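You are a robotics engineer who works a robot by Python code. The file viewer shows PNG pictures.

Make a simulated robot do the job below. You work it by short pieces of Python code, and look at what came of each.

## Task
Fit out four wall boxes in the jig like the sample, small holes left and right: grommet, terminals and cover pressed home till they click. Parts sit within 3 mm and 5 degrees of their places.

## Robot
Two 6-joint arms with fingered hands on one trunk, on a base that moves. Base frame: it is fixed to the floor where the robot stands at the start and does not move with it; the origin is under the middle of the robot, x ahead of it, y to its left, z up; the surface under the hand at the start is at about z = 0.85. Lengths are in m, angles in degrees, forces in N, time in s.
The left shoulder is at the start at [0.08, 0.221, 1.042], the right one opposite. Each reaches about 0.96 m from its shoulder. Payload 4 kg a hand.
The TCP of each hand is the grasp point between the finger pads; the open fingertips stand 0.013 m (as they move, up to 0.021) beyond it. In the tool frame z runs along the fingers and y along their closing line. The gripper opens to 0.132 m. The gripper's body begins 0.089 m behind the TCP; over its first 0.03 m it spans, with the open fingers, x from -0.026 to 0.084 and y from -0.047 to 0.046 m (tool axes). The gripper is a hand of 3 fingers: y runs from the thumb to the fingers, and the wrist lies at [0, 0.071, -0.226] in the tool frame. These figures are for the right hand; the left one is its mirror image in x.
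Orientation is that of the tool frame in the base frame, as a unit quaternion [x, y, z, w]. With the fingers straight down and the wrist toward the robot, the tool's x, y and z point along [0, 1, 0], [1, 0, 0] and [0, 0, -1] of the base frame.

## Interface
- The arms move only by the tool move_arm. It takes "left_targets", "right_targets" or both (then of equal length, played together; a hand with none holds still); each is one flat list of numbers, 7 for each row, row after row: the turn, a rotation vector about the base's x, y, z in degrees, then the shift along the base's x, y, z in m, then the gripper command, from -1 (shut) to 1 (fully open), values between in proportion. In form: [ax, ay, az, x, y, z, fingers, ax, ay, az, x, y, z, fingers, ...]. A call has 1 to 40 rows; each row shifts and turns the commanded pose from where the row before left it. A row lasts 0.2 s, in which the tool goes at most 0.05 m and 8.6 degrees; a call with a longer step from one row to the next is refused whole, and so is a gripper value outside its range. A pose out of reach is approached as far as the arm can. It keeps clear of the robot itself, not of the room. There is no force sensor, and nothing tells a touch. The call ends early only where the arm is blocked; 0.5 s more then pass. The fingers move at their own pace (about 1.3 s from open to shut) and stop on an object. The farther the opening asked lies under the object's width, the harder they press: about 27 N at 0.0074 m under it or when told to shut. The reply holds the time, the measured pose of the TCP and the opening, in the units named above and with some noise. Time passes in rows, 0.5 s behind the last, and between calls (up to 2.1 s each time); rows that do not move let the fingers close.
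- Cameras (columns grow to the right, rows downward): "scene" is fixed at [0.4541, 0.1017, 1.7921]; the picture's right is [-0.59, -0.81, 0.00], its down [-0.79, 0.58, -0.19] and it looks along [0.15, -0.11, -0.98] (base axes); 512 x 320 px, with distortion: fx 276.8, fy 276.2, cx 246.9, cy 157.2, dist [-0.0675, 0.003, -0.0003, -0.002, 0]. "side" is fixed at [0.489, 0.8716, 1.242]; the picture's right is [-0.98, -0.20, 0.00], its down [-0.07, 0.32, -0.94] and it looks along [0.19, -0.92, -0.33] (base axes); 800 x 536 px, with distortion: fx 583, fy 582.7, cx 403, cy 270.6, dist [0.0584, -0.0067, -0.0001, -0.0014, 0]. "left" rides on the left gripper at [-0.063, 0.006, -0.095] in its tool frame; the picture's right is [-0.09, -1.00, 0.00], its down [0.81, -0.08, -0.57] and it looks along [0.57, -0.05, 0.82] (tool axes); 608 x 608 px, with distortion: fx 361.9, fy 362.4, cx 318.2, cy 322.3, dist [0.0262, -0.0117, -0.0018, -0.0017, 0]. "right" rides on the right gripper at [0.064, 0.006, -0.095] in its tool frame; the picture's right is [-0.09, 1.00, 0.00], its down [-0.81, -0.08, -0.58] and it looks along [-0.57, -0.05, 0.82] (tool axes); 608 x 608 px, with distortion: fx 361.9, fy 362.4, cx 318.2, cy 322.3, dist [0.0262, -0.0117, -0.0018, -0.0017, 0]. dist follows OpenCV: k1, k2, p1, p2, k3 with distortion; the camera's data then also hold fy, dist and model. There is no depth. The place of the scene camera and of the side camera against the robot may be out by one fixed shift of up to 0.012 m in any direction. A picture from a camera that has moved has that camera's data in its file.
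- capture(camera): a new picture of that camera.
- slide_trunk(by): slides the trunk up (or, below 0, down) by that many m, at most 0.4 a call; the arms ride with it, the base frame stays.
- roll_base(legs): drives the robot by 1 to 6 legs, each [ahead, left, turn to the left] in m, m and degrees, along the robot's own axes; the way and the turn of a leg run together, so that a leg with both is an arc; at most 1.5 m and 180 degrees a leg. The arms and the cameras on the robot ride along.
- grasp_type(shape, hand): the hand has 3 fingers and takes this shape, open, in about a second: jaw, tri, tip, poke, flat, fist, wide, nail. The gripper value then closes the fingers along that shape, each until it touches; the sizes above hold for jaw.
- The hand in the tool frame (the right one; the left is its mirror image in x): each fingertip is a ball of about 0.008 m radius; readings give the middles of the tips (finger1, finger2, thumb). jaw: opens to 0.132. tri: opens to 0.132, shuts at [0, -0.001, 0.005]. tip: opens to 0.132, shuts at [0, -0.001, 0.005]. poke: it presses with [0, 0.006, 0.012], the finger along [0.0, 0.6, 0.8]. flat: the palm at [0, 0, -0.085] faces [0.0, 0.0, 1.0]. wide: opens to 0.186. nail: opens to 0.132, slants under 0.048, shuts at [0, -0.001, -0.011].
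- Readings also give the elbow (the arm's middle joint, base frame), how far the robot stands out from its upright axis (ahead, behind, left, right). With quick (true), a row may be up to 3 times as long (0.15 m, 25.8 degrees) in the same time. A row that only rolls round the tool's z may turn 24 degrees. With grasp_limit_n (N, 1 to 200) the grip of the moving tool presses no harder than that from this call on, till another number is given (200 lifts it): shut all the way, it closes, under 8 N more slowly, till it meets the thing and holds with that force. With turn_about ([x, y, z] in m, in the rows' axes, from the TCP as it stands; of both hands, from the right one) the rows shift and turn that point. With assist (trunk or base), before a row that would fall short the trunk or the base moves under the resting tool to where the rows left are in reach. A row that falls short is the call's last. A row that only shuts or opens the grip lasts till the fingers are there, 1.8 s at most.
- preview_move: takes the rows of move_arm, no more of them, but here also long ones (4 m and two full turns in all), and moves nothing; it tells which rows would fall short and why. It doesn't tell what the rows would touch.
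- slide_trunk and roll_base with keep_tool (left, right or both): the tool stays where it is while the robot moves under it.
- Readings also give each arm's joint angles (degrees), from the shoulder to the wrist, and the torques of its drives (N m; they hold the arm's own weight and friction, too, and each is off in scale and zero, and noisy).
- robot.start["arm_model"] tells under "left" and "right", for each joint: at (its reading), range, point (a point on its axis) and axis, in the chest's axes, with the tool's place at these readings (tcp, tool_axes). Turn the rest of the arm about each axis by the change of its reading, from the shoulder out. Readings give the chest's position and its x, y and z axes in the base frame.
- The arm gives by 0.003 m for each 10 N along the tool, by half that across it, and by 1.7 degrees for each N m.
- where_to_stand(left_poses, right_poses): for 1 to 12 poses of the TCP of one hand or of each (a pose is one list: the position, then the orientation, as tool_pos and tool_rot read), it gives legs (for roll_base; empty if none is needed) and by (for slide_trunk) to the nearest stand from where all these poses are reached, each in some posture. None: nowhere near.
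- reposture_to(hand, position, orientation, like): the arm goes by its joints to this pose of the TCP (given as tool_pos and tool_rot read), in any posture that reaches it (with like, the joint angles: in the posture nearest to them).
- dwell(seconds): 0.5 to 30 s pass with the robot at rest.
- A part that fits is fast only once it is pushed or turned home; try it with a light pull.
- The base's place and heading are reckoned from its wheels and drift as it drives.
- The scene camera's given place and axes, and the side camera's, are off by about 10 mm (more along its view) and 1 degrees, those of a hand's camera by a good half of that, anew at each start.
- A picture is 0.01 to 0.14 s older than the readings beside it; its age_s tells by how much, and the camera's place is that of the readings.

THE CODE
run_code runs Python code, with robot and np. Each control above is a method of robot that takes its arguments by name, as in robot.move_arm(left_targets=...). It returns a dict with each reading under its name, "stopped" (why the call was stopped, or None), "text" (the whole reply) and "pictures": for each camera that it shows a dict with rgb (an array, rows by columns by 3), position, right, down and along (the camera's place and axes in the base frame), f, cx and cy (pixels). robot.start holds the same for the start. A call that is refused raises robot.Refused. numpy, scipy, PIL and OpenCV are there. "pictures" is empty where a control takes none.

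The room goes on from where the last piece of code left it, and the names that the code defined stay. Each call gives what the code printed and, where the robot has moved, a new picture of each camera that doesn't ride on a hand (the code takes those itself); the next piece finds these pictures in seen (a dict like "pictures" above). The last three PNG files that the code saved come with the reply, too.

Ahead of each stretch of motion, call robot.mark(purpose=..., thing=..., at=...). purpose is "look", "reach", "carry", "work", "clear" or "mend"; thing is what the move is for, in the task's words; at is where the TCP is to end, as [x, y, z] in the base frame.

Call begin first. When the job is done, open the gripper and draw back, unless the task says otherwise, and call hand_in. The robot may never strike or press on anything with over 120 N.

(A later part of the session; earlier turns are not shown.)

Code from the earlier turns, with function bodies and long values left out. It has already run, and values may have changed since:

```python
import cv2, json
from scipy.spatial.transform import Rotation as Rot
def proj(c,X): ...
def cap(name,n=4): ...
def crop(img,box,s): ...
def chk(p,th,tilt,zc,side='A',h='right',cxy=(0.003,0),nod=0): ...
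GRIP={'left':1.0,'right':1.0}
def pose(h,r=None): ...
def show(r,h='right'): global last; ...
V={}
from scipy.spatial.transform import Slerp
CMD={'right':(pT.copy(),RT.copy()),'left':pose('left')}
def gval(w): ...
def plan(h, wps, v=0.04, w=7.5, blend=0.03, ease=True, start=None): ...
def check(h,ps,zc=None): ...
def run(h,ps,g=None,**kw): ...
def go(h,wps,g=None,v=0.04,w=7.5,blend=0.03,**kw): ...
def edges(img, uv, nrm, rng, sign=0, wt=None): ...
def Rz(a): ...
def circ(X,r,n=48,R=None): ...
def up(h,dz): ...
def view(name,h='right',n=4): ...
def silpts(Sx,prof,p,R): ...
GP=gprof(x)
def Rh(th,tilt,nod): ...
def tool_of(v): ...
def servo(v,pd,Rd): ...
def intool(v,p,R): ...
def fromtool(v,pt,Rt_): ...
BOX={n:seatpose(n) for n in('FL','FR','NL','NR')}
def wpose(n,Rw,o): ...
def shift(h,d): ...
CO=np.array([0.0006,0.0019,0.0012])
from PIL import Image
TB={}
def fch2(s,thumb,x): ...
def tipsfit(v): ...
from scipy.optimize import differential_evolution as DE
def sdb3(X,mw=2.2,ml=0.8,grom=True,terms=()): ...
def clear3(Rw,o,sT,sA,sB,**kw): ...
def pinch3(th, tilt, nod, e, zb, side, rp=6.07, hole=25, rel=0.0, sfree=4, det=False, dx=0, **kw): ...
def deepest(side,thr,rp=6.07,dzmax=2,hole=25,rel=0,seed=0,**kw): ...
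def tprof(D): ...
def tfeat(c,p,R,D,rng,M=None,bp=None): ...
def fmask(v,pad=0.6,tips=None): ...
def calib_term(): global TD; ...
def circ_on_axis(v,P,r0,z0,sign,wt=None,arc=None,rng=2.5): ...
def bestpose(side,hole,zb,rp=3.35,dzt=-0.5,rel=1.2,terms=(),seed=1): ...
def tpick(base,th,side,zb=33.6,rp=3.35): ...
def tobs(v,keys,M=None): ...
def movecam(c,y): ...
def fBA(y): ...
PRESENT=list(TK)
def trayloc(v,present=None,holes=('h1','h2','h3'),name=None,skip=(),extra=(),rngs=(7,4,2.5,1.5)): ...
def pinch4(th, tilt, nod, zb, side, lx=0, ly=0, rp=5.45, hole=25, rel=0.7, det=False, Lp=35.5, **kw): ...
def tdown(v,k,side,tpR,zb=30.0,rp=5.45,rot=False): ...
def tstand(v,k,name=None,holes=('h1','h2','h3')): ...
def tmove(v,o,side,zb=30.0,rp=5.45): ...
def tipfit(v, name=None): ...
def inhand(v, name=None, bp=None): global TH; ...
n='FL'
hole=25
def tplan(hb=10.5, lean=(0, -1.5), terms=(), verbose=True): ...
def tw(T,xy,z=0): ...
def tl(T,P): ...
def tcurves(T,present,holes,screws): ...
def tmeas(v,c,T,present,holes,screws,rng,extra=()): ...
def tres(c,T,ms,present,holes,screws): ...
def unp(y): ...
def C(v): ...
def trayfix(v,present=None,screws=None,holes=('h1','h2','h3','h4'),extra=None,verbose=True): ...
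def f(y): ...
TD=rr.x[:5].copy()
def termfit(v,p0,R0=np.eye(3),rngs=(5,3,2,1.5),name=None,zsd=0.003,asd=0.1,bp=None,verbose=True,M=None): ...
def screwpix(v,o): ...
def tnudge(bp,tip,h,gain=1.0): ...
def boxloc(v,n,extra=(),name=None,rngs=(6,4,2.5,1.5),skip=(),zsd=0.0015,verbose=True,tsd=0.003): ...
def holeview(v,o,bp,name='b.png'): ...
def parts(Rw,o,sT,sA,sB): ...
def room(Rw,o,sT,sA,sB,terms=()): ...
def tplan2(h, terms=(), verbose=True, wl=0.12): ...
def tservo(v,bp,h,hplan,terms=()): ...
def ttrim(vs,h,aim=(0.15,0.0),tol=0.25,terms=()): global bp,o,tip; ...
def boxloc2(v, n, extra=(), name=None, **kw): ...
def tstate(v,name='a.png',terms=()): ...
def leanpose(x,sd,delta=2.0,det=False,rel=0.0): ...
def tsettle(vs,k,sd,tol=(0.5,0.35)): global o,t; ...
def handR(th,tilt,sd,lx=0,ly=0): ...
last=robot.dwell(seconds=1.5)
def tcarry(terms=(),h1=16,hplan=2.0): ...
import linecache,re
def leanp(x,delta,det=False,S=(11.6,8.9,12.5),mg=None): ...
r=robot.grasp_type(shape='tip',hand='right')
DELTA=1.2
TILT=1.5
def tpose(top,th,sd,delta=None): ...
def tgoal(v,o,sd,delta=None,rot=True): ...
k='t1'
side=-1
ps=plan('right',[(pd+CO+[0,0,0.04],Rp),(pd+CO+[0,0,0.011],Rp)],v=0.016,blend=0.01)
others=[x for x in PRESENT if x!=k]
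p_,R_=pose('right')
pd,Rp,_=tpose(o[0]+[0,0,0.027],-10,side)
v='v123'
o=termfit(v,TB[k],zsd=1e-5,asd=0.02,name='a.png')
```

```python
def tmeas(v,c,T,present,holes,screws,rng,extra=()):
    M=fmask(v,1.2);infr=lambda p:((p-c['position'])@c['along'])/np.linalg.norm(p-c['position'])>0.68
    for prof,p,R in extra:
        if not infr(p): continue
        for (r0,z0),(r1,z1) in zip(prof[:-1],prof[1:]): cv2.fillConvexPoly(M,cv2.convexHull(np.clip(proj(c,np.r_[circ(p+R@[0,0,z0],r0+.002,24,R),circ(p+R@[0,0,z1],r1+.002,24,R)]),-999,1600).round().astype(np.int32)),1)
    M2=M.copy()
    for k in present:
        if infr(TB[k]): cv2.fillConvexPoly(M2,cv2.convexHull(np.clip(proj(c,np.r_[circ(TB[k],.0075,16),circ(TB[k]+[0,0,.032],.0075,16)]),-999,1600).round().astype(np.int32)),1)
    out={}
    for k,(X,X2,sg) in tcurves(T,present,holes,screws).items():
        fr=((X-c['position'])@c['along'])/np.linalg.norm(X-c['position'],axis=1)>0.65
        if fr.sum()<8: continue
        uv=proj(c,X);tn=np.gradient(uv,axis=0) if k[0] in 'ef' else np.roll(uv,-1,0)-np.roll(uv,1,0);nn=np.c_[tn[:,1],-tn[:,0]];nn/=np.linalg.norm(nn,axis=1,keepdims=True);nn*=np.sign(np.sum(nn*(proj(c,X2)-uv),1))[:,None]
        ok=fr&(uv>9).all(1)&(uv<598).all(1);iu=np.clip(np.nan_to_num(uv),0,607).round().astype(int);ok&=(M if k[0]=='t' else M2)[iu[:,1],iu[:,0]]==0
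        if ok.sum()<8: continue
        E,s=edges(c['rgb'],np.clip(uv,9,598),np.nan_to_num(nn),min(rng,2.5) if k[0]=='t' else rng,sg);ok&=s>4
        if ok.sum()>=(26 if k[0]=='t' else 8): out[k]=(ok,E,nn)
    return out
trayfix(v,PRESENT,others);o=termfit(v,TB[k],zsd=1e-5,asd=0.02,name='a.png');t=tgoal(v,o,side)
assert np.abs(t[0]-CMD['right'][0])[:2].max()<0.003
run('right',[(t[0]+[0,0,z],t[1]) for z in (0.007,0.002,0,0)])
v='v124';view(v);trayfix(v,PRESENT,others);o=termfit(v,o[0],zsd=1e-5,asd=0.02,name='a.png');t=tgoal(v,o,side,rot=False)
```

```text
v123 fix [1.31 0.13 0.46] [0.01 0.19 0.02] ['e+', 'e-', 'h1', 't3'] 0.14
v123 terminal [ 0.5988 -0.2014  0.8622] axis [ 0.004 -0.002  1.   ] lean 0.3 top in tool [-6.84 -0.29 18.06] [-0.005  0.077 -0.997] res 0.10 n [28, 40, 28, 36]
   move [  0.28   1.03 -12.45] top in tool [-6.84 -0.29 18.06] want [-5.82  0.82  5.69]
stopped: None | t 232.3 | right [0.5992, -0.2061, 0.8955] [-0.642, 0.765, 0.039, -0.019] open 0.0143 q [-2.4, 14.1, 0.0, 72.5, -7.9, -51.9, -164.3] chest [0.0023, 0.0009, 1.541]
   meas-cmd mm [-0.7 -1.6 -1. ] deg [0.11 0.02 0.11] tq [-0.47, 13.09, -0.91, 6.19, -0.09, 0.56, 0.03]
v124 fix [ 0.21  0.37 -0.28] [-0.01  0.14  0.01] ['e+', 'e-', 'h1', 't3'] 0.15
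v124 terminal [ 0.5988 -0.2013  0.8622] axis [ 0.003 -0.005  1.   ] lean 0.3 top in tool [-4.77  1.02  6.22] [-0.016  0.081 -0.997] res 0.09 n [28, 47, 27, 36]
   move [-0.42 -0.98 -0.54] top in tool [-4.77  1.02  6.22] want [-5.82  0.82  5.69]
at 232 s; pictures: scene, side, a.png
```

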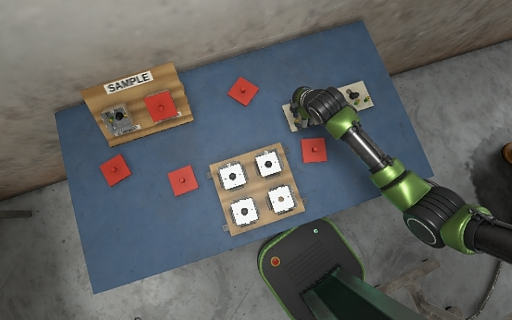

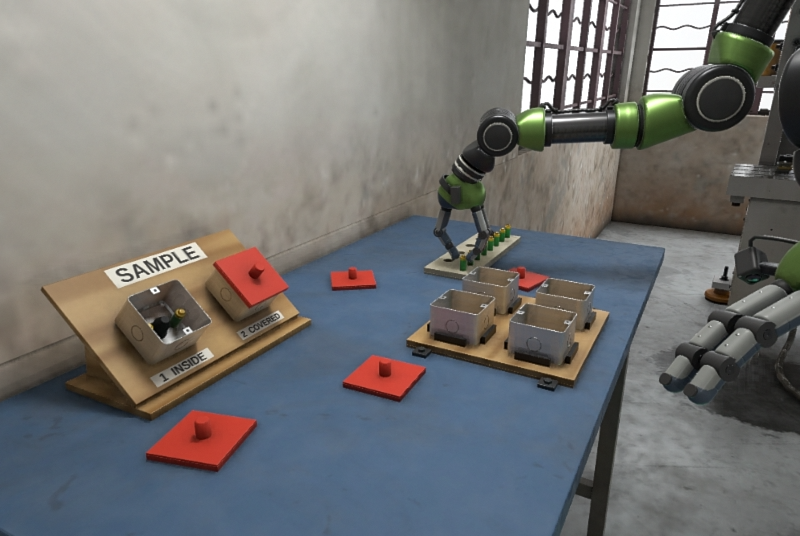

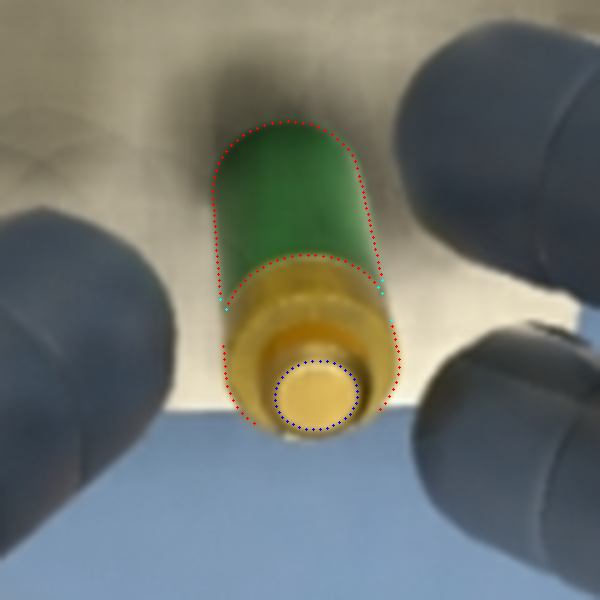

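```python
run('right',[t,t])
v='v125';view(v);trayfix(v,PRESENT,others);o=termfit(v,o[0],zsd=1e-5,asd=0.02);t=tgoal(v,o,side,rot=False)
e=(t[0]-CMD['right'][0])*1000
if np.hypot(e[0],e[1])<0.8 and abs(e[2])<0.5:
    run('right',[CMD['right']]*3,gval(0.0063),grasp_limit_n=2.5)
    v='v126';view(v);trayfix(v,PRESENT,others);o=termfit(v,o[0],zsd=1e-5,asd=0.05,name='a.png');TH=intool(v,*o);print(screwpix(v,o));tipfit(v)
```

```text
stopped: None | t 232.7 | right [0.6004, -0.2066, 0.8953] [-0.642, 0.765, 0.038, -0.019] open 0.0143 q [-2.3, 14.1, 0.0, 72.4, -7.8, -51.8, -164.5] chest [0.0022, 0.0009, 1.541]
   meas-cmd mm [ 0.9 -1.1 -0.6] deg [ 0.02 -0.06  0.11] tq [0.29, 12.25, -0.8, 6.8, 0.07, 0.58, -0.07]
v125 fix [ 0.48 -0.53 -1.06] [0.01 0.13 0.04] ['e+', 'e-', 'h1', 't3'] 0.15
v125 terminal [ 0.5989 -0.2014  0.8622] axis [ 0.001 -0.004  1.   ] lean 0.2 top in tool [-5.97  1.27  5.49] [-0.015  0.083 -0.996] res 0.08 n [29, 47, 27, 36]
   move [-0.4   0.22  0.24] top in tool [-5.97  1.27  5.49] want [-5.82  0.82  5.69]
stopped: None | t 234.7 | right [0.6, -0.2068, 0.8956] [-0.642, 0.765, 0.038, -0.019] open 0.009 q [-2.3, 14.0, 0.0, 72.5, -7.8, -51.9, -164.5] chest [0.0021, 0.0009, 1.541]
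   meas-cmd mm [ 0.5 -1.3 -0.3] deg [ 0.02 -0.06  0.11] tq [-0.14, 12.67, -0.74, 6.87, 0.01, 0.49, 0.04]
v126 fix [ 0.43 -0.53 -1.03] [0.01 0.13 0.04] ['e+', 'e-', 'h1', 't3'] 0.17
v126 terminal [ 0.5995 -0.2015  0.8622] axis [ 0.029 -0.007  1.   ] lean 1.7 top in tool [-6.13 -0.62  5.67] [-0.016  0.054 -0.998] res 0.07 n [16, 14, 20, 36]
(array([316.32, 316.28]), np.float64(2.86), 0.1)
   tips A,B,T (y,z) [[10.87, 3.84], [11.22, 5.42], [-13.17, 3.59]] read [ 10.   10.7 -12.7]
at 235 s; pictures: scene, side, a.png
```

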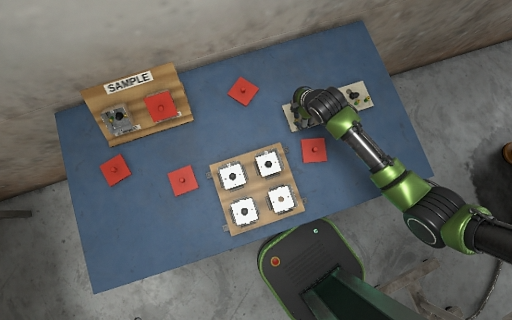

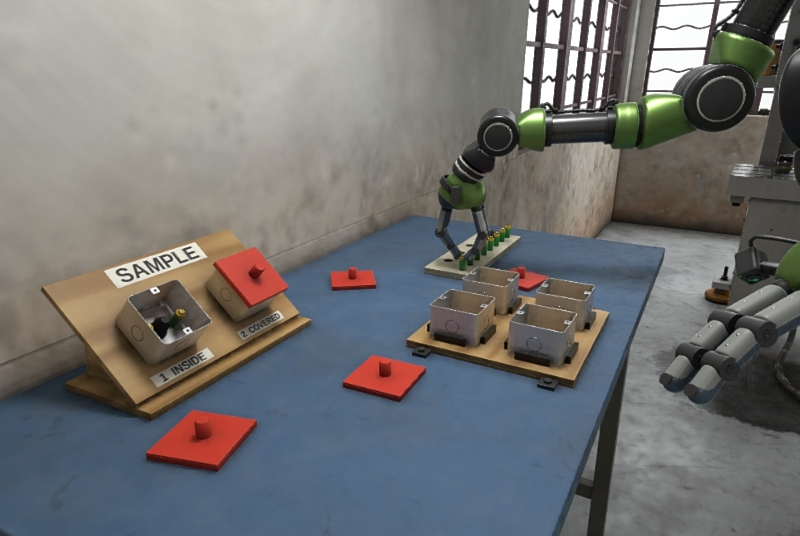

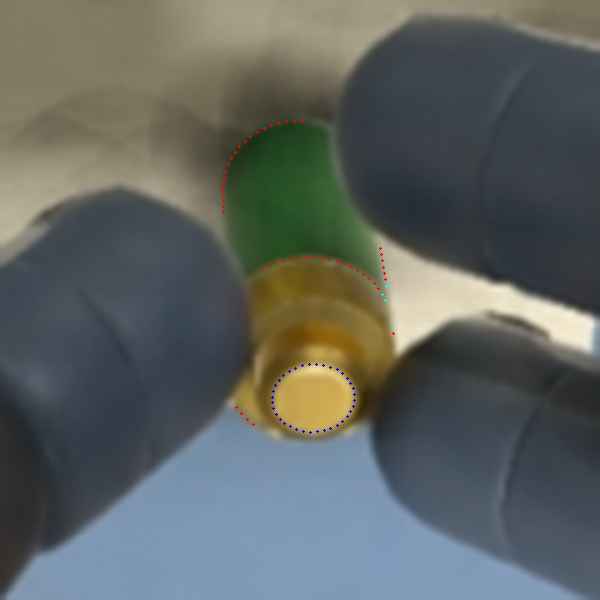

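```python
last=robot.dwell(seconds=0.5)
v='v127';view(v);trayfix(v,PRESENT,others);o=termfit(v,o[0],zsd=1e-5,asd=0.05,name='a.png');TH=intool(v,*o);print(screwpix(v,o));tipfit(v);print(last['right_opening'])
```

```text
v127 fix [ 0.46 -0.5  -0.97] [0.02 0.13 0.04] ['e+', 'e-', 'h1', 't3'] 0.14
v127 terminal [ 0.5996 -0.2015  0.8622] axis [ 0.024 -0.006  1.   ] lean 1.4 top in tool [-6.09 -0.59  5.74] [-0.017  0.06  -0.998] res 0.08 n [17, 15, 20, 36]
(array([316.45, 316.05]), np.float64(2.86), 0.1)
   tips A,B,T (y,z) [[9.92, 3.94], [11.14, 5.88], [-13.0, 3.59]] read [ 10.   10.7 -12.7]
0.0078
at 235 s; pictures: scene, side, a.png
```

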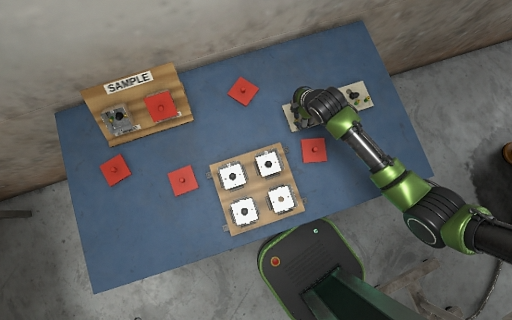

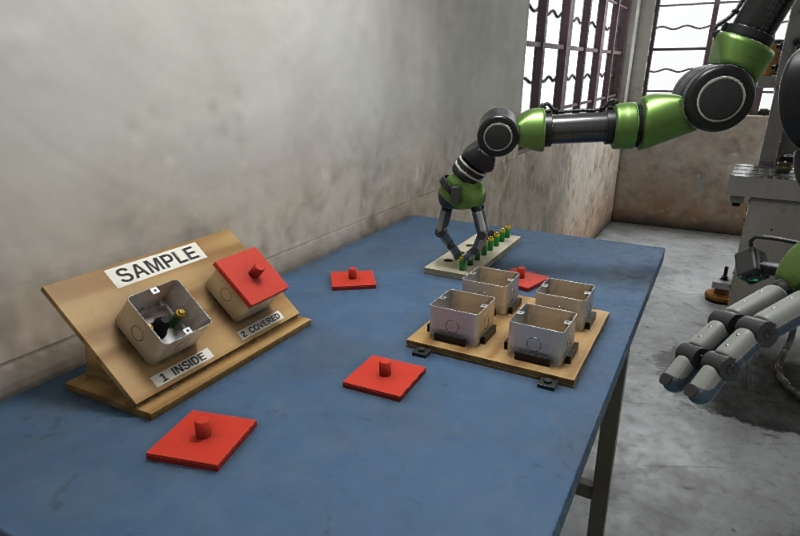

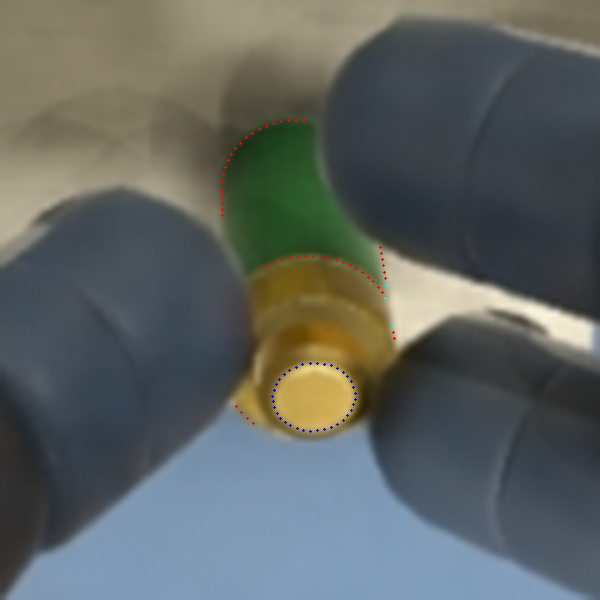

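```python
t=shift('right',np.array([-0.0006,0,0.008]))
robot.mark(purpose='carry',thing='terminal',at=list(map(float,t[0])))
run('right',[shift('right',np.array([-0.0006,0,z])) for z in (0.002,0.005,0.008)])
v='v128';view(v);trayfix(v,others);o=inhand(v,'a.png');tipfit(v);print('pin tip',((o[0]-0.006*o[1][:,2]-TB[k])*1000).round(2))
crop(cap('side',8)['rgb'],(440,230,490,280),16).save('b.png')
```

```text
stopped: None | t 236.5 | right [0.599, -0.2064, 0.9032] [-0.642, 0.765, 0.038, -0.019] open 0.0072 q [-2.3, 13.7, 0.0, 74.2, -7.7, -53.2, -164.7] chest [0.0021, 0.0009, 1.541]
   meas-cmd mm [ 0.1 -0.9 -0.7] deg [ 0.02 -0.06  0.11] tq [0.06, 13.11, -1.36, 6.36, -0.08, 0.5, 0.02]
v128 fix [0.42 0.19 0.52] [-0.01  0.16 -0.01] ['e+', 'e-', 'h1', 't3'] 0.16
v128 terminal [ 0.5993 -0.2017  0.8698] axis [ 0.029 -0.01   1.   ] lean 1.7 top in tool [-5.78 -0.84  5.72] [-0.015  0.055 -0.998] res 0.13 n [15, 16, 20, 36]
   screw (array([315.59, 315.32]), np.float64(2.84), 0.09)
   tips A,B,T (y,z) [[9.85, 3.72], [10.74, 5.83], [-13.01, 3.75]] read [  9.1  10.7 -12.7]
pin tip [ 0.26 -0.17  1.58]
at 236 s; pictures: scene, side, a.png, b.png
```

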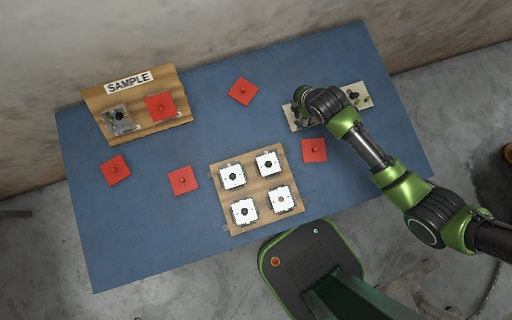

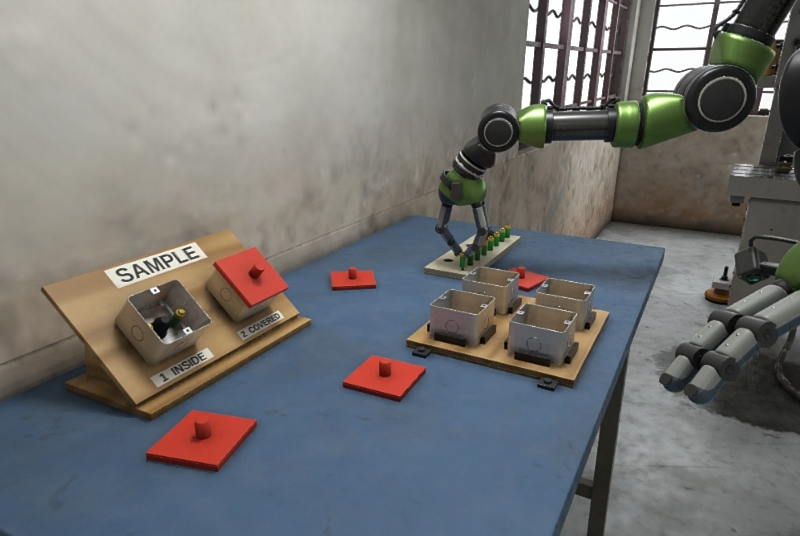

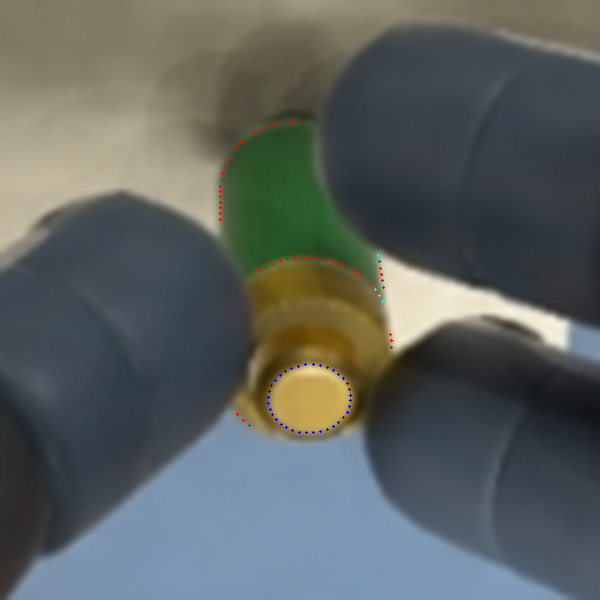

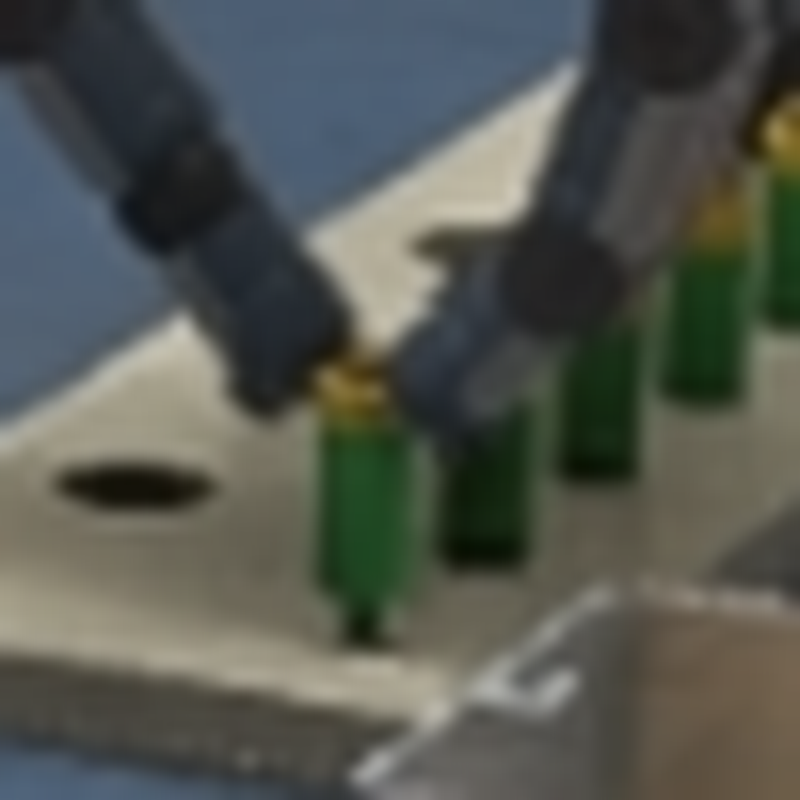

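```python
tR=tool_of(v)[1];ac=tR@np.array([0.89,0.455,0]);ac[2]=0;ac/=np.linalg.norm(ac);ln=np.cross(ac,[0,0,1])*1.0
def ptip(o): d=(o[0]-0.006*o[1][:,2]-TB[k])*1000;return 'pin tip across %.2f along %.2f h %.2f'%(d@ac,d@ln,d[2])
d=(o[0]-0.006*o[1][:,2]-TB[k]);mv=ac*0.0020-np.r_[d[:2],0]
robot.mark(purpose='look',thing='terminal',at=list(map(float,CMD['right'][0]+mv+[0,0,-0.004])))
t=shift('right',mv+[0,0,-0.0007]);run('right',[t,t])
v='v129';view(v);trayfix(v,others);o=inhand(v);print(ptip(o))
```

```text
stopped: None | t 237.2 | right [0.5984, -0.2087, 0.9046] [-0.642, 0.765, 0.038, -0.019] open 0.0072 q [-2.1, 13.4, 0.0, 74.5, -7.6, -53.2, -164.9] chest [0.0022, 0.0008, 1.541]
   meas-cmd mm [ 1.  -1.8  1.4] deg [ 0.02 -0.06  0.11] tq [-0.31, 11.95, -1.33, 7.05, -0.08, 0.38, -0.03]
v129 fix [ 0.74  0.24 -0.55] [ 0.   0.1 -0. ] ['e+', 'e-', 'h1', 't3'] 0.13
v129 terminal [ 0.5978 -0.2031  0.8692] axis [ 0.025 -0.015  1.   ] lean 1.7 top in tool [-5.78 -0.83  5.72] [-0.009  0.056 -0.998] res 0.10 n [14, 15, 20, 36]
   screw (array([315.65, 315.31]), np.float64(2.85), 0.08)
pin tip across 1.99 along 0.01 h 1.00
at 237 s; pictures: scene, side
```

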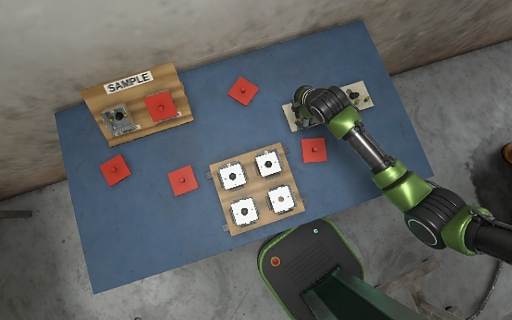

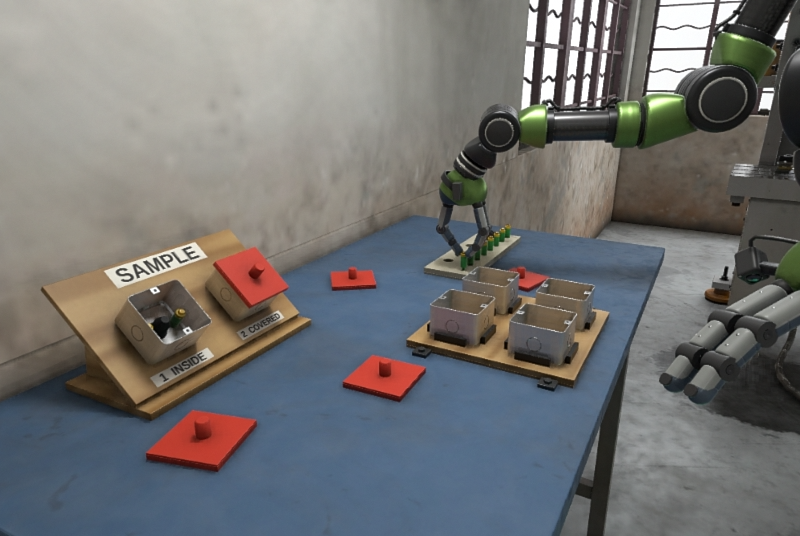

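```python
run('right',[up('right',-0.0012),up('right',-0.0022)])
v='v130';view(v);trayfix(v,others);THa=TH;o=inhand(v,'a.png');print(ptip(o),'depth of top',(o[0][2]+0.027-TB[k][2])*1000)
if abs(screwpix(v,o)[0][1]-315.3)<1.5:
    run('right',[up('right',-0.001),up('right',-0.0018)])
    v='v131';view(v);trayfix(v,others);o=inhand(v,'b.png');print(ptip(o))
tipfit(v)
```

```text
stopped: None | t 238.0 | right [0.5985, -0.2078, 0.9007] [-0.642, 0.765, 0.039, -0.019] open 0.0072 q [-2.2, 13.6, 0.0, 73.9, -7.6, -52.8, -164.8] chest [0.0022, 0.0008, 1.541]
   meas-cmd mm [ 1.1 -0.9 -0.3] deg [0.11 0.02 0.11] tq [-0.54, 13.18, -1.07, 6.93, -0.06, 0.55, 0.03]
v130 fix [ 0.85 -0.89 -0.15] [-0.05  0.11 -0.  ] ['e+', 'e-', 'h1', 't3'] 0.14
v130 terminal [ 0.5983 -0.2024  0.8669] axis [ 0.02  -0.027  0.999] lean 1.9 top in tool [-5.79 -0.83  5.72] [ 0.003  0.061 -0.998] res 0.10 n [15, 14, 20, 36]
   screw (array([315.68, 315.26]), np.float64(2.85), 0.11)
pin tip across 1.02 along 0.07 h -1.29 depth of top 31.70981654641425
stopped: None | t 238.7 | right [0.5988, -0.2065, 0.8998] [-0.642, 0.765, 0.039, -0.019] open 0.0072 q [-2.2, 13.6, 0.0, 73.6, -7.7, -52.5, -164.7] chest [0.0021, 0.0008, 1.541]
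   meas-cmd mm [1.4 0.4 0.6] deg [0.11 0.02 0.11] tq [0.38, 13.4, -1.57, 6.87, -0.12, 0.52, 0.12]
v131 fix [ 0.83 -0.14 -0.05] [-0.03  0.04  0.02] ['e+', 'e-', 'h1', 't3'] 0.13
v131 terminal [ 0.598  -0.2023  0.8652] axis [ 0.019 -0.025  1.   ] lean 1.8 top in tool [-5.79 -0.83  5.72] [ 0.002  0.062 -0.998] res 0.12 n [15, 14, 20, 36]
   screw (array([315.7 , 315.26]), np.float64(2.85), 0.11)
pin tip across 1.18 along 0.35 h -3.01
   tips A,B,T (y,z) [[9.86, 3.89], [10.72, 5.83], [-13.03, 3.64]] read [  9.1  10.7 -12.7]
at 239 s; pictures: scene, side, a.png, b.png
```

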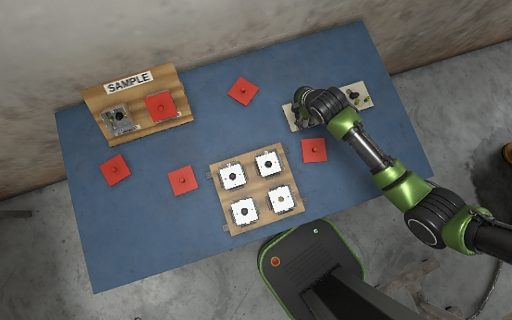

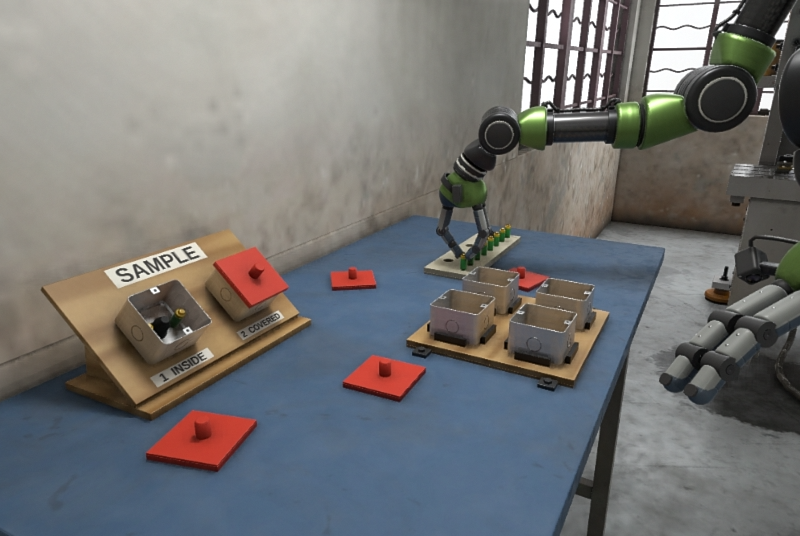

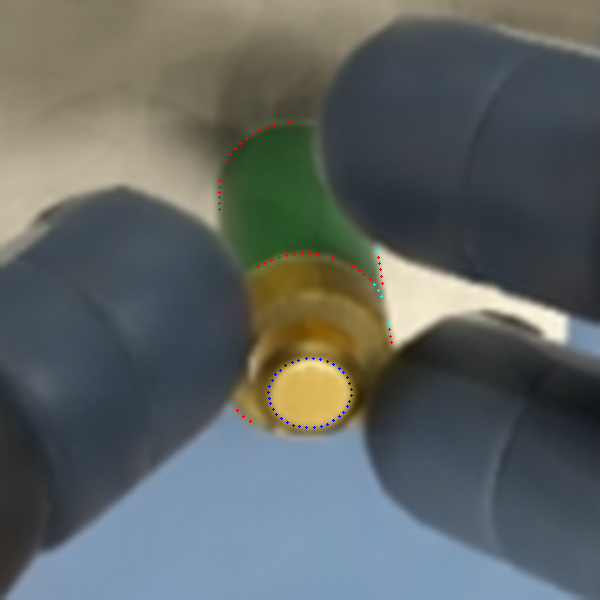

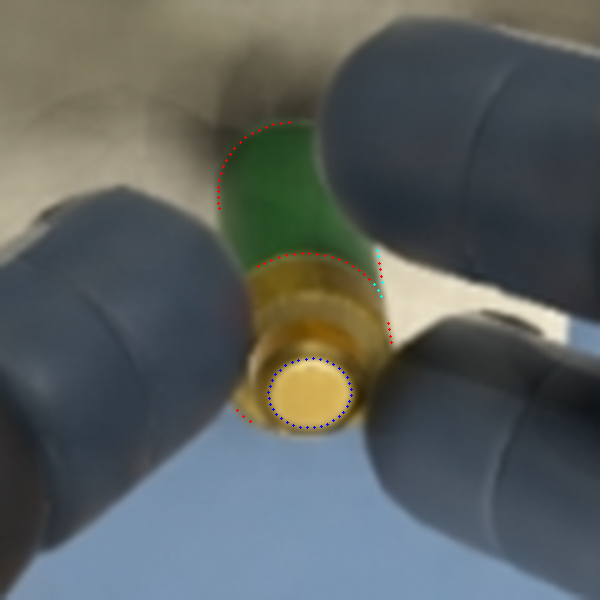

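```python
run('right',[up('right',0.002),up('right',0.0042),shift('right',ac*0.0017+[0,0,0.0042]),shift('right',ac*0.0017+[0,0,0.0034])])
v='v132';view(v);trayfix(v,others);o=inhand(v);print(ptip(o));tpa=tool_of(v)[0]
if abs(screwpix(v,o)[0][1]-315.3)<1.5:
    run('right',[up('right',-0.001),up('right',-0.002)])
    v='v133';view(v);trayfix(v,others);o=inhand(v,'a.png');print(ptip(o),'hand moved across %.2f'%((tool_of(v)[0]-tpa)@ac*1000))
```

```text
stopped: None | t 239.6 | right [0.5981, -0.2093, 0.9026] [-0.642, 0.765, 0.038, -0.019] open 0.0072 q [-2.0, 13.4, 0.0, 74.4, -7.5, -53.1, -165.0] chest [0.0022, 0.0009, 1.541]
   meas-cmd mm [ 1.7 -1.  -0. ] deg [ 0.02 -0.06  0.11] tq [0.51, 12.41, -1.07, 7.82, 0.06, 0.34, -0.03]
v132 fix [ 1.15 -0.82 -0.43] [-0.01  0.04 -0.07] ['e+', 'e-', 'h1', 't3'] 0.13
v132 terminal [ 0.5984 -0.2031  0.8685] axis [-0.002 -0.045  0.999] lean 2.6 top in tool [-5.82 -0.87  5.74] [ 0.026  0.078 -0.997] res 0.06 n [16, 12, 19, 36]
   screw (array([315.72, 315.19]), np.float64(2.88), 0.06)
pin tip across 1.37 along -0.49 h 0.28
stopped: None | t 240.2 | right [0.5974, -0.2092, 0.901] [-0.642, 0.765, 0.039, -0.019] open 0.0072 q [-2.0, 13.4, 0.0, 74.2, -7.5, -52.9, -165.0] chest [0.0022, 0.0009, 1.541]
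   meas-cmd mm [ 1.  -0.9  0.4] deg [0.11 0.02 0.11] tq [-0.09, 12.24, -1.43, 6.82, -0.07, 0.55, -0.01]
v133 fix [ 0.22 -0.17 -0.24] [-0.01  0.16 -0.04] ['e+', 'e-', 'h1', 't3'] 0.11
v133 terminal [ 0.5979 -0.2026  0.8668] axis [-0.011 -0.07   0.997] lean 4.1 top in tool [-5.86 -0.88  5.78] [ 0.052  0.084 -0.995] res 0.07 n [16, 10, 19, 36]
   screw (array([315.73, 315.04]), np.float64(2.87), 0.08)
pin tip across 1.11 along 0.27 h -1.41 hand moved across 0.63
at 240 s; pictures: scene, side, a.png
```

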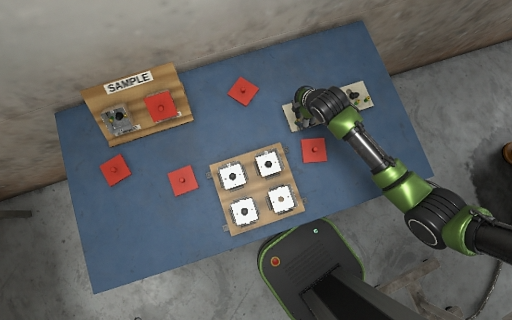

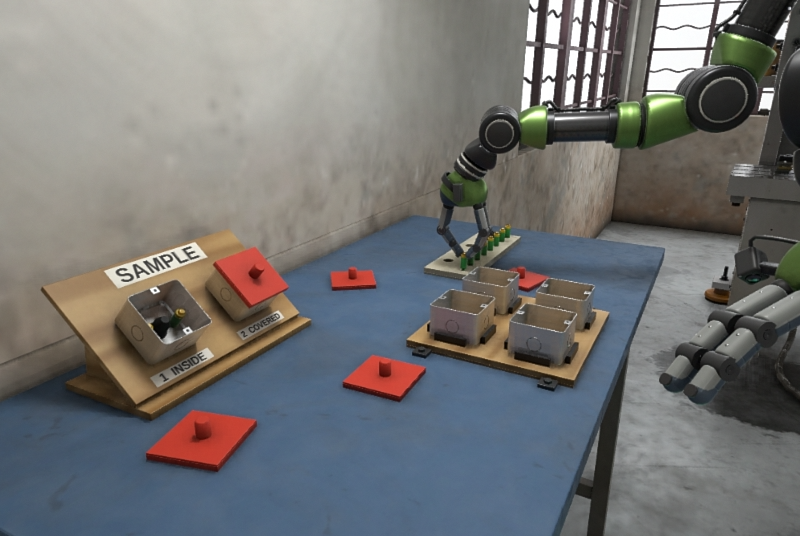

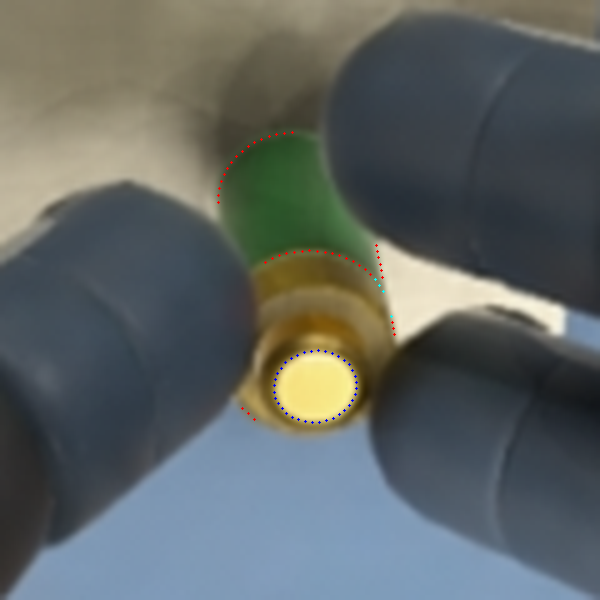

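```python
robot.mark(purpose='carry',thing='terminal',at=list(map(float,up('right',0.014)[0])))
run('right',[shift('right',-ac*0.0007+[0,0,z]) for z in (0.002,0.006,0.014)])
v='v134';view(v);trayfix(v,others);o=inhand(v,'a.png');print(ptip(o));tipfit(v)
PRESENT.remove(k)
for h_ in (2.0,3.0,4.0): tplan2(h_)
```

```text
stopped: None | t 241.3 | right [0.5985, -0.2089, 0.9148] [-0.642, 0.765, 0.038, -0.019] open 0.0072 q [-1.9, 13.3, 0.0, 76.5, -7.2, -55.1, -165.4] chest [0.0021, 0.0008, 1.541]
   meas-cmd mm [ 1.7 -1.2  0.2] deg [ 0.02 -0.06  0.11] tq [-0.4, 13.35, -1.1, 7.21, 0.04, 0.37, -0.06]
v134 fix [ 0.69  0.4  -0.74] [0.02 0.11 0.08] ['e+', 'e-', 'f+', 'h1', 'st1', 't3'] 0.17
v134 terminal [ 0.5986 -0.2046  0.8802] axis [ 0.021 -0.016  1.   ] lean 1.5 top in tool [-5.73 -0.85  5.72] [-0.007  0.06  -0.998] res 0.08 n [15, 13, 20, 36]
   screw (array([315.59, 315.19]), np.float64(2.85), 0.07)
pin tip across 2.66 along -1.52 h 12.01
   tips A,B,T (y,z) [[9.77, 3.71], [10.67, 5.89], [-13.09, 3.74]] read [  9.1  10.7 -12.7]
   h 2.0 th, lean [16.4  0.1 -0.1] [ 1.2 19.3 42. ] [[-0.5, 0.2, -0.8], [-0.9, -0.5, -0.9]]
   h 3.0 th, lean [17.2  0.1 -0.8] [ 1.3 18.8 42.9] [[0.2, 0.9, -0.2], [-0.2, 0.3, -0.2]]
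   h 4.0 th, lean [18.2 -0.  -1.6] [ 1.3 18.3 43.8] [[0.9, 1.6, 0.5], [0.5, 1.0, 0.5]]
at 241 s; pictures: scene, side, a.png
```

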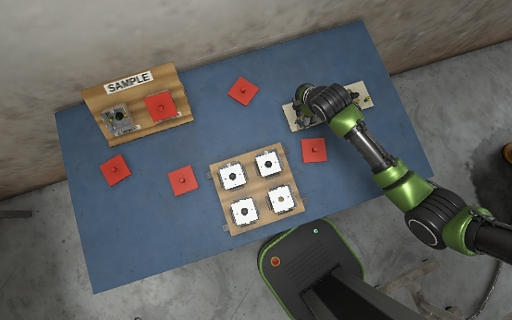

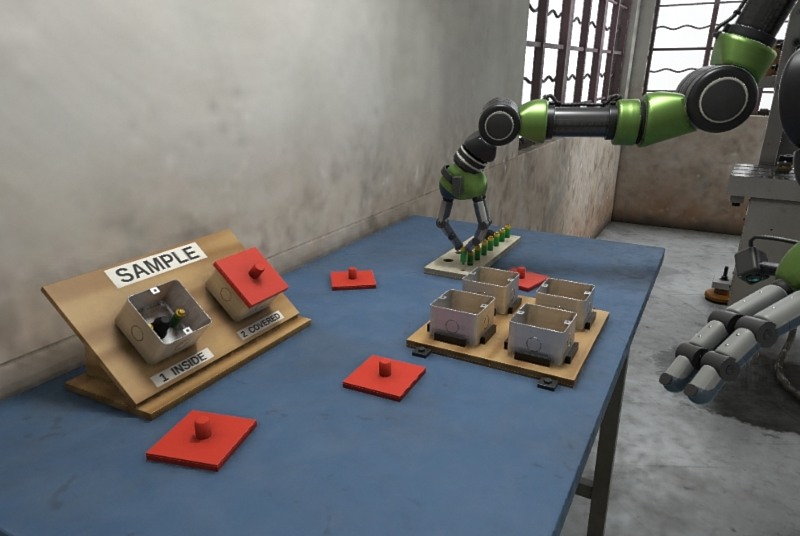

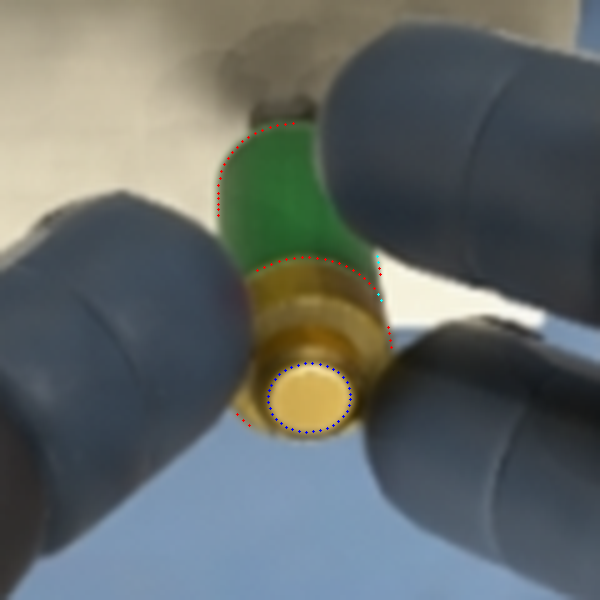

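```python
TIPS=(13.1,9.8,10.7);REL=(14.3,12.8,12.8)
def tplan2(h,terms=(),verbose=True,wl=0.15):
    # best hand pose (box axes) with the pin tip h over the hole
    at=TH[1][:,2]
    def mk(x):
        axb=np.array([np.tan(np.radians(x[1])),np.tan(np.radians(x[2])),1]);axb/=np.linalg.norm(axb)
        R0=Rh(x[0],0,0);a=R0@at;rv=np.cross(a,axb);R=Rot.from_rotvec(rv/np.linalg.norm(rv)*np.arcsin(np.linalg.norm(rv))).as_matrix()@R0
        return R,np.array([0,hole,h+1.25])-R@(TH[0]*1000-6*at)
    def cl(x): R,o_=mk(x);return np.array([room(R,o_,*TIPS,terms),room(R,o_,*REL,terms)+0.5])
    r=DE(lambda x:-cl(x).min()+wl*np.hypot(x[1],x[2]),[sorted((-side*12,-side*32)),(-3,3),(-3,3)],seed=0,maxiter=25,popsize=8,tol=1e-3,polish=False)
    if verbose: print('   h',h,'th, lean',r.x.round(1),mk(r.x)[1].round(1),(cl(r.x)-[[0],[.5]]).round(1).tolist())
    return mk(r.x)
def tstate(v,name='a.png',terms=()):
    o=inhand(v,bp=BOX[n]);ex=[(GP,BOX[n][0]+[0,0,0.0013],BOX[n][1]),(tprof(TD),*o)]+[(tprof(TD)+[(0.004,0.027),(0.004,0.031)],BOX[n][0]+BOX[n][1]@[0,ty/1000,0.0013],BOX[n][1]) for ty in terms]
    bp=boxloc2(v,n,ex,name);tp,tR=tool_of(v);tip=bp[1].T@(o[0]-0.006*o[1][:,2]-bp[0])*1000-[0,hole,1.25];ax=bp[1].T@o[1][:,2]
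    Rb,ob=bp[1].T@tR,bp[1].T@(tp-bp[0])*1000
    print('   pin tip from hole',tip.round(2),'lean',np.degrees(ax[:2]).round(1),'tcp',ob.round(1),'room',room(Rb,ob,*TIPS,terms).round(1),room(Rb,ob,*REL,terms).round(1))
    return o,bp,tip
def tcarry(terms=(),h1=18,hplan=3.0):
    Rw,o_=tplan2(hplan,terms)
    a=wpose(n,Rw,o_+[0,0,64-hplan]);b=wpose(n,Rw,o_+[0,0,h1-hplan]);a=(a[0]+CO,a[1]);b=(b[0]+CO,b[1])
    p0=CMD['right'][0];mid=p0+(a[0]-p0)*0.15;mid[2]=a[0][2]+0.003
    sl=Slerp([0,1],Rot.from_matrix([CMD['right'][1],a[1]]))
    ps=plan('right',[(np.r_[p0[:2],0.94],CMD['right'][1]),(mid,sl(0.15).as_matrix()),a],v=0.028,w=6,blend=0.012)
    ps+=plan('right',[b],v=0.014,start=a)
    assert check('right',ps)<1e-3
    return ps
n='FL';hole=25;ps=tcarry();print(len(ps))
robot.mark(purpose='carry',thing='terminal',at=list(map(float,ps[-1][0]-[0,0,0.015])))
run('right',ps)
v='v135';view(v);o,bp,tip=tstate(v);tipfit(v);holeview(v,o,bp)
```

```text
h 3.0 th, lean [18.5 -0.1 -1.7] [ 1.3 18.3 42.8] [[0.2, 1.0, 0.2], [-0.3, 0.2, -0.3]]
ik err 0.0000 min [ -35.   13.   58.  -23.  -65. -165.] max [  -2.   26.   86.   -7.  -54. -137.]
19
stopped: None | t 246.2 | right [0.5792, 0.0957, 0.921] [0.717, -0.696, -0.031, 0.006] open 0.0032 q [-35.0, 25.8, 0.0, 58.8, -22.5, -53.7, -137.7] chest [0.0025, 0.002, 1.5407]
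   meas-cmd mm [ 1.5 -2.  -0.3] deg [0.1  0.14 0.01] tq [0.28, 15.65, -1.11, 7.29, 0.0, 0.29, -0.01]
v135 terminal [0.5775 0.1007 0.8876] axis [ 0.014 -0.015  1.   ] lean 1.2 top in tool [-5.27  0.27  5.75] [-0.02   0.037 -0.999] res 0.27 n [3, 4, 13, 27]
   screw (array([319.54, 313.81]), np.float64(2.9), 0.11)
v135 FL box moved (box axes) [ 1.97 -1.11  0.76] yaw 0.06 tilt [-0.13 -0.05] score 1717
   pin tip from hole [-1.73 -0.79 17.2 ] lean [ 1.1 -0.5] tcp [ 1.2 18.9 57. ] room [ 2.7 10.8  0.4] [2.3 8.9 1. ]
   tips A,B,T (y,z) [[8.53, 4.72], [9.84, 5.96], [-12.11, 4.98]] read [  8.2  10.8 -12.1]
   hole by its own edge [ 0.06 -0.1 ] 0.02 0.54
at 246 s; pictures: scene, side, a.png, b.png
```

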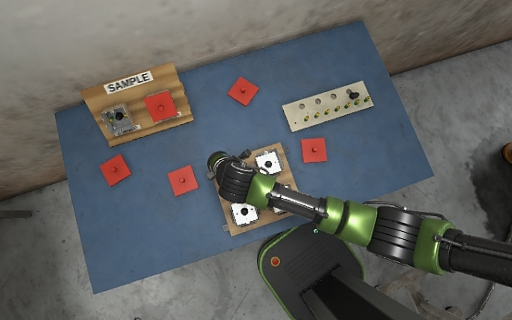

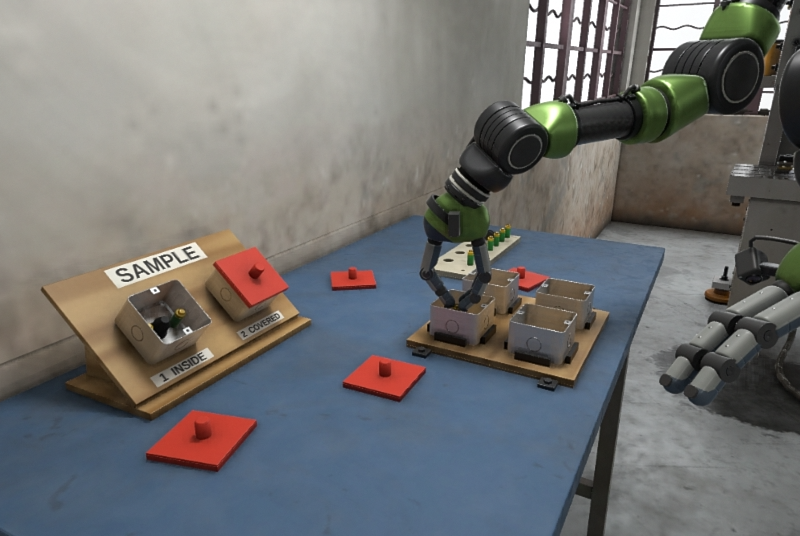

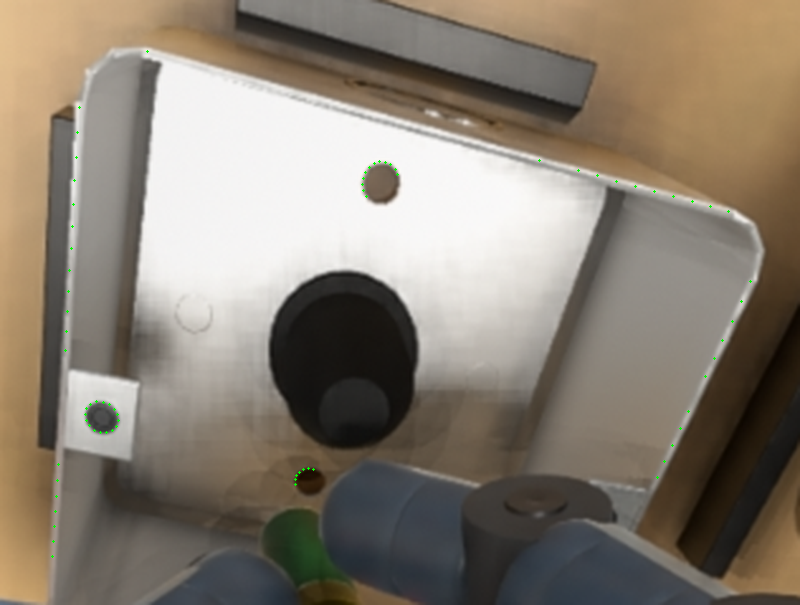

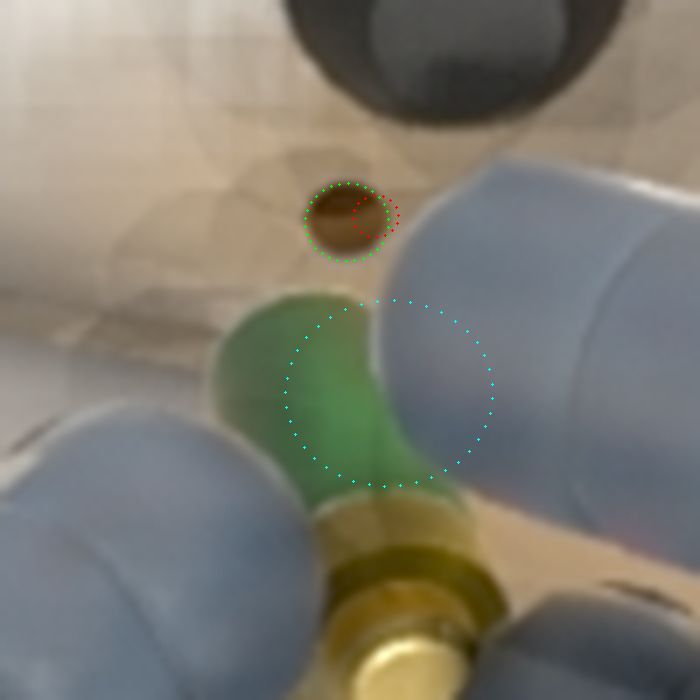

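```python
def refit(v,name=None,verbose=True):
    # several starts for the lean, about the collar
    global TH
    top=TH[0]+TH[1][:,2]*0.027;best=None
    for ax_,ay_ in ((0,0),(0,.07),(0,.14),(0,-.07),(.06,0),(-.06,0),(-.05,.1),(.05,.1)):
        a=TH[1][:,2]+[ax_,ay_,0];a/=np.linalg.norm(a);rv=np.cross(TH[1][:,2],a);Q=Rot.from_rotvec(rv).as_matrix();R_=Q@TH[1]
        p_,Rw_=fromtool(v,top-0.027*R_[:,2],R_);o_=termfit(v,p_,Rw_,zsd=1e-5,asd=0.1,bp=BOX[n],verbose=False)
        c=C(v);A,E,kd=tfeat(c,o_[0],o_[1],TD,1.5,fmask(v),BOX[n]);uv=proj(c,silpts(A,tprof(TD),*o_));sc=(np.abs(np.sum((uv-E)*A[:,5:7],1))<0.5).sum()
        if best is None or sc>best[0]: best=(sc,o_)
    TH=intool(v,*best[1]);return inhand(v,name,BOX[n])
TH134=intool('v134',*termfit('v134',*fromtool('v134',*TH),zsd=1e-5,asd=0.05,verbose=False))
o=refit('v135','a.png')
v='v136';view(v);o=refit(v,'b.png');tipfit(v);print(last['clock'])
```

```text
v135 terminal [0.5821 0.0999 0.8876] axis [-0.147  0.017  0.989] lean 8.5 top in tool [-5.31 -0.04  5.99] [-0.057  0.196 -0.979] res 0.15 n [18, 2, 14, 32]
   screw (array([319.54, 313.81]), np.float64(2.9), 0.11)
v136 terminal [0.582  0.0999 0.8876] axis [-0.144  0.017  0.989] lean 8.3 top in tool [-5.3  -0.03  5.96] [-0.056  0.192 -0.98 ] res 0.18 n [19, 3, 14, 32]
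   screw (array([319.54, 313.81]), np.float64(2.91), 0.12)
   tips A,B,T (y,z) [[8.52, 4.7], [9.84, 5.95], [-12.11, 4.99]] read [  8.2  10.8 -12.1]
246.2
at 246 s; pictures: a.png, b.png
```

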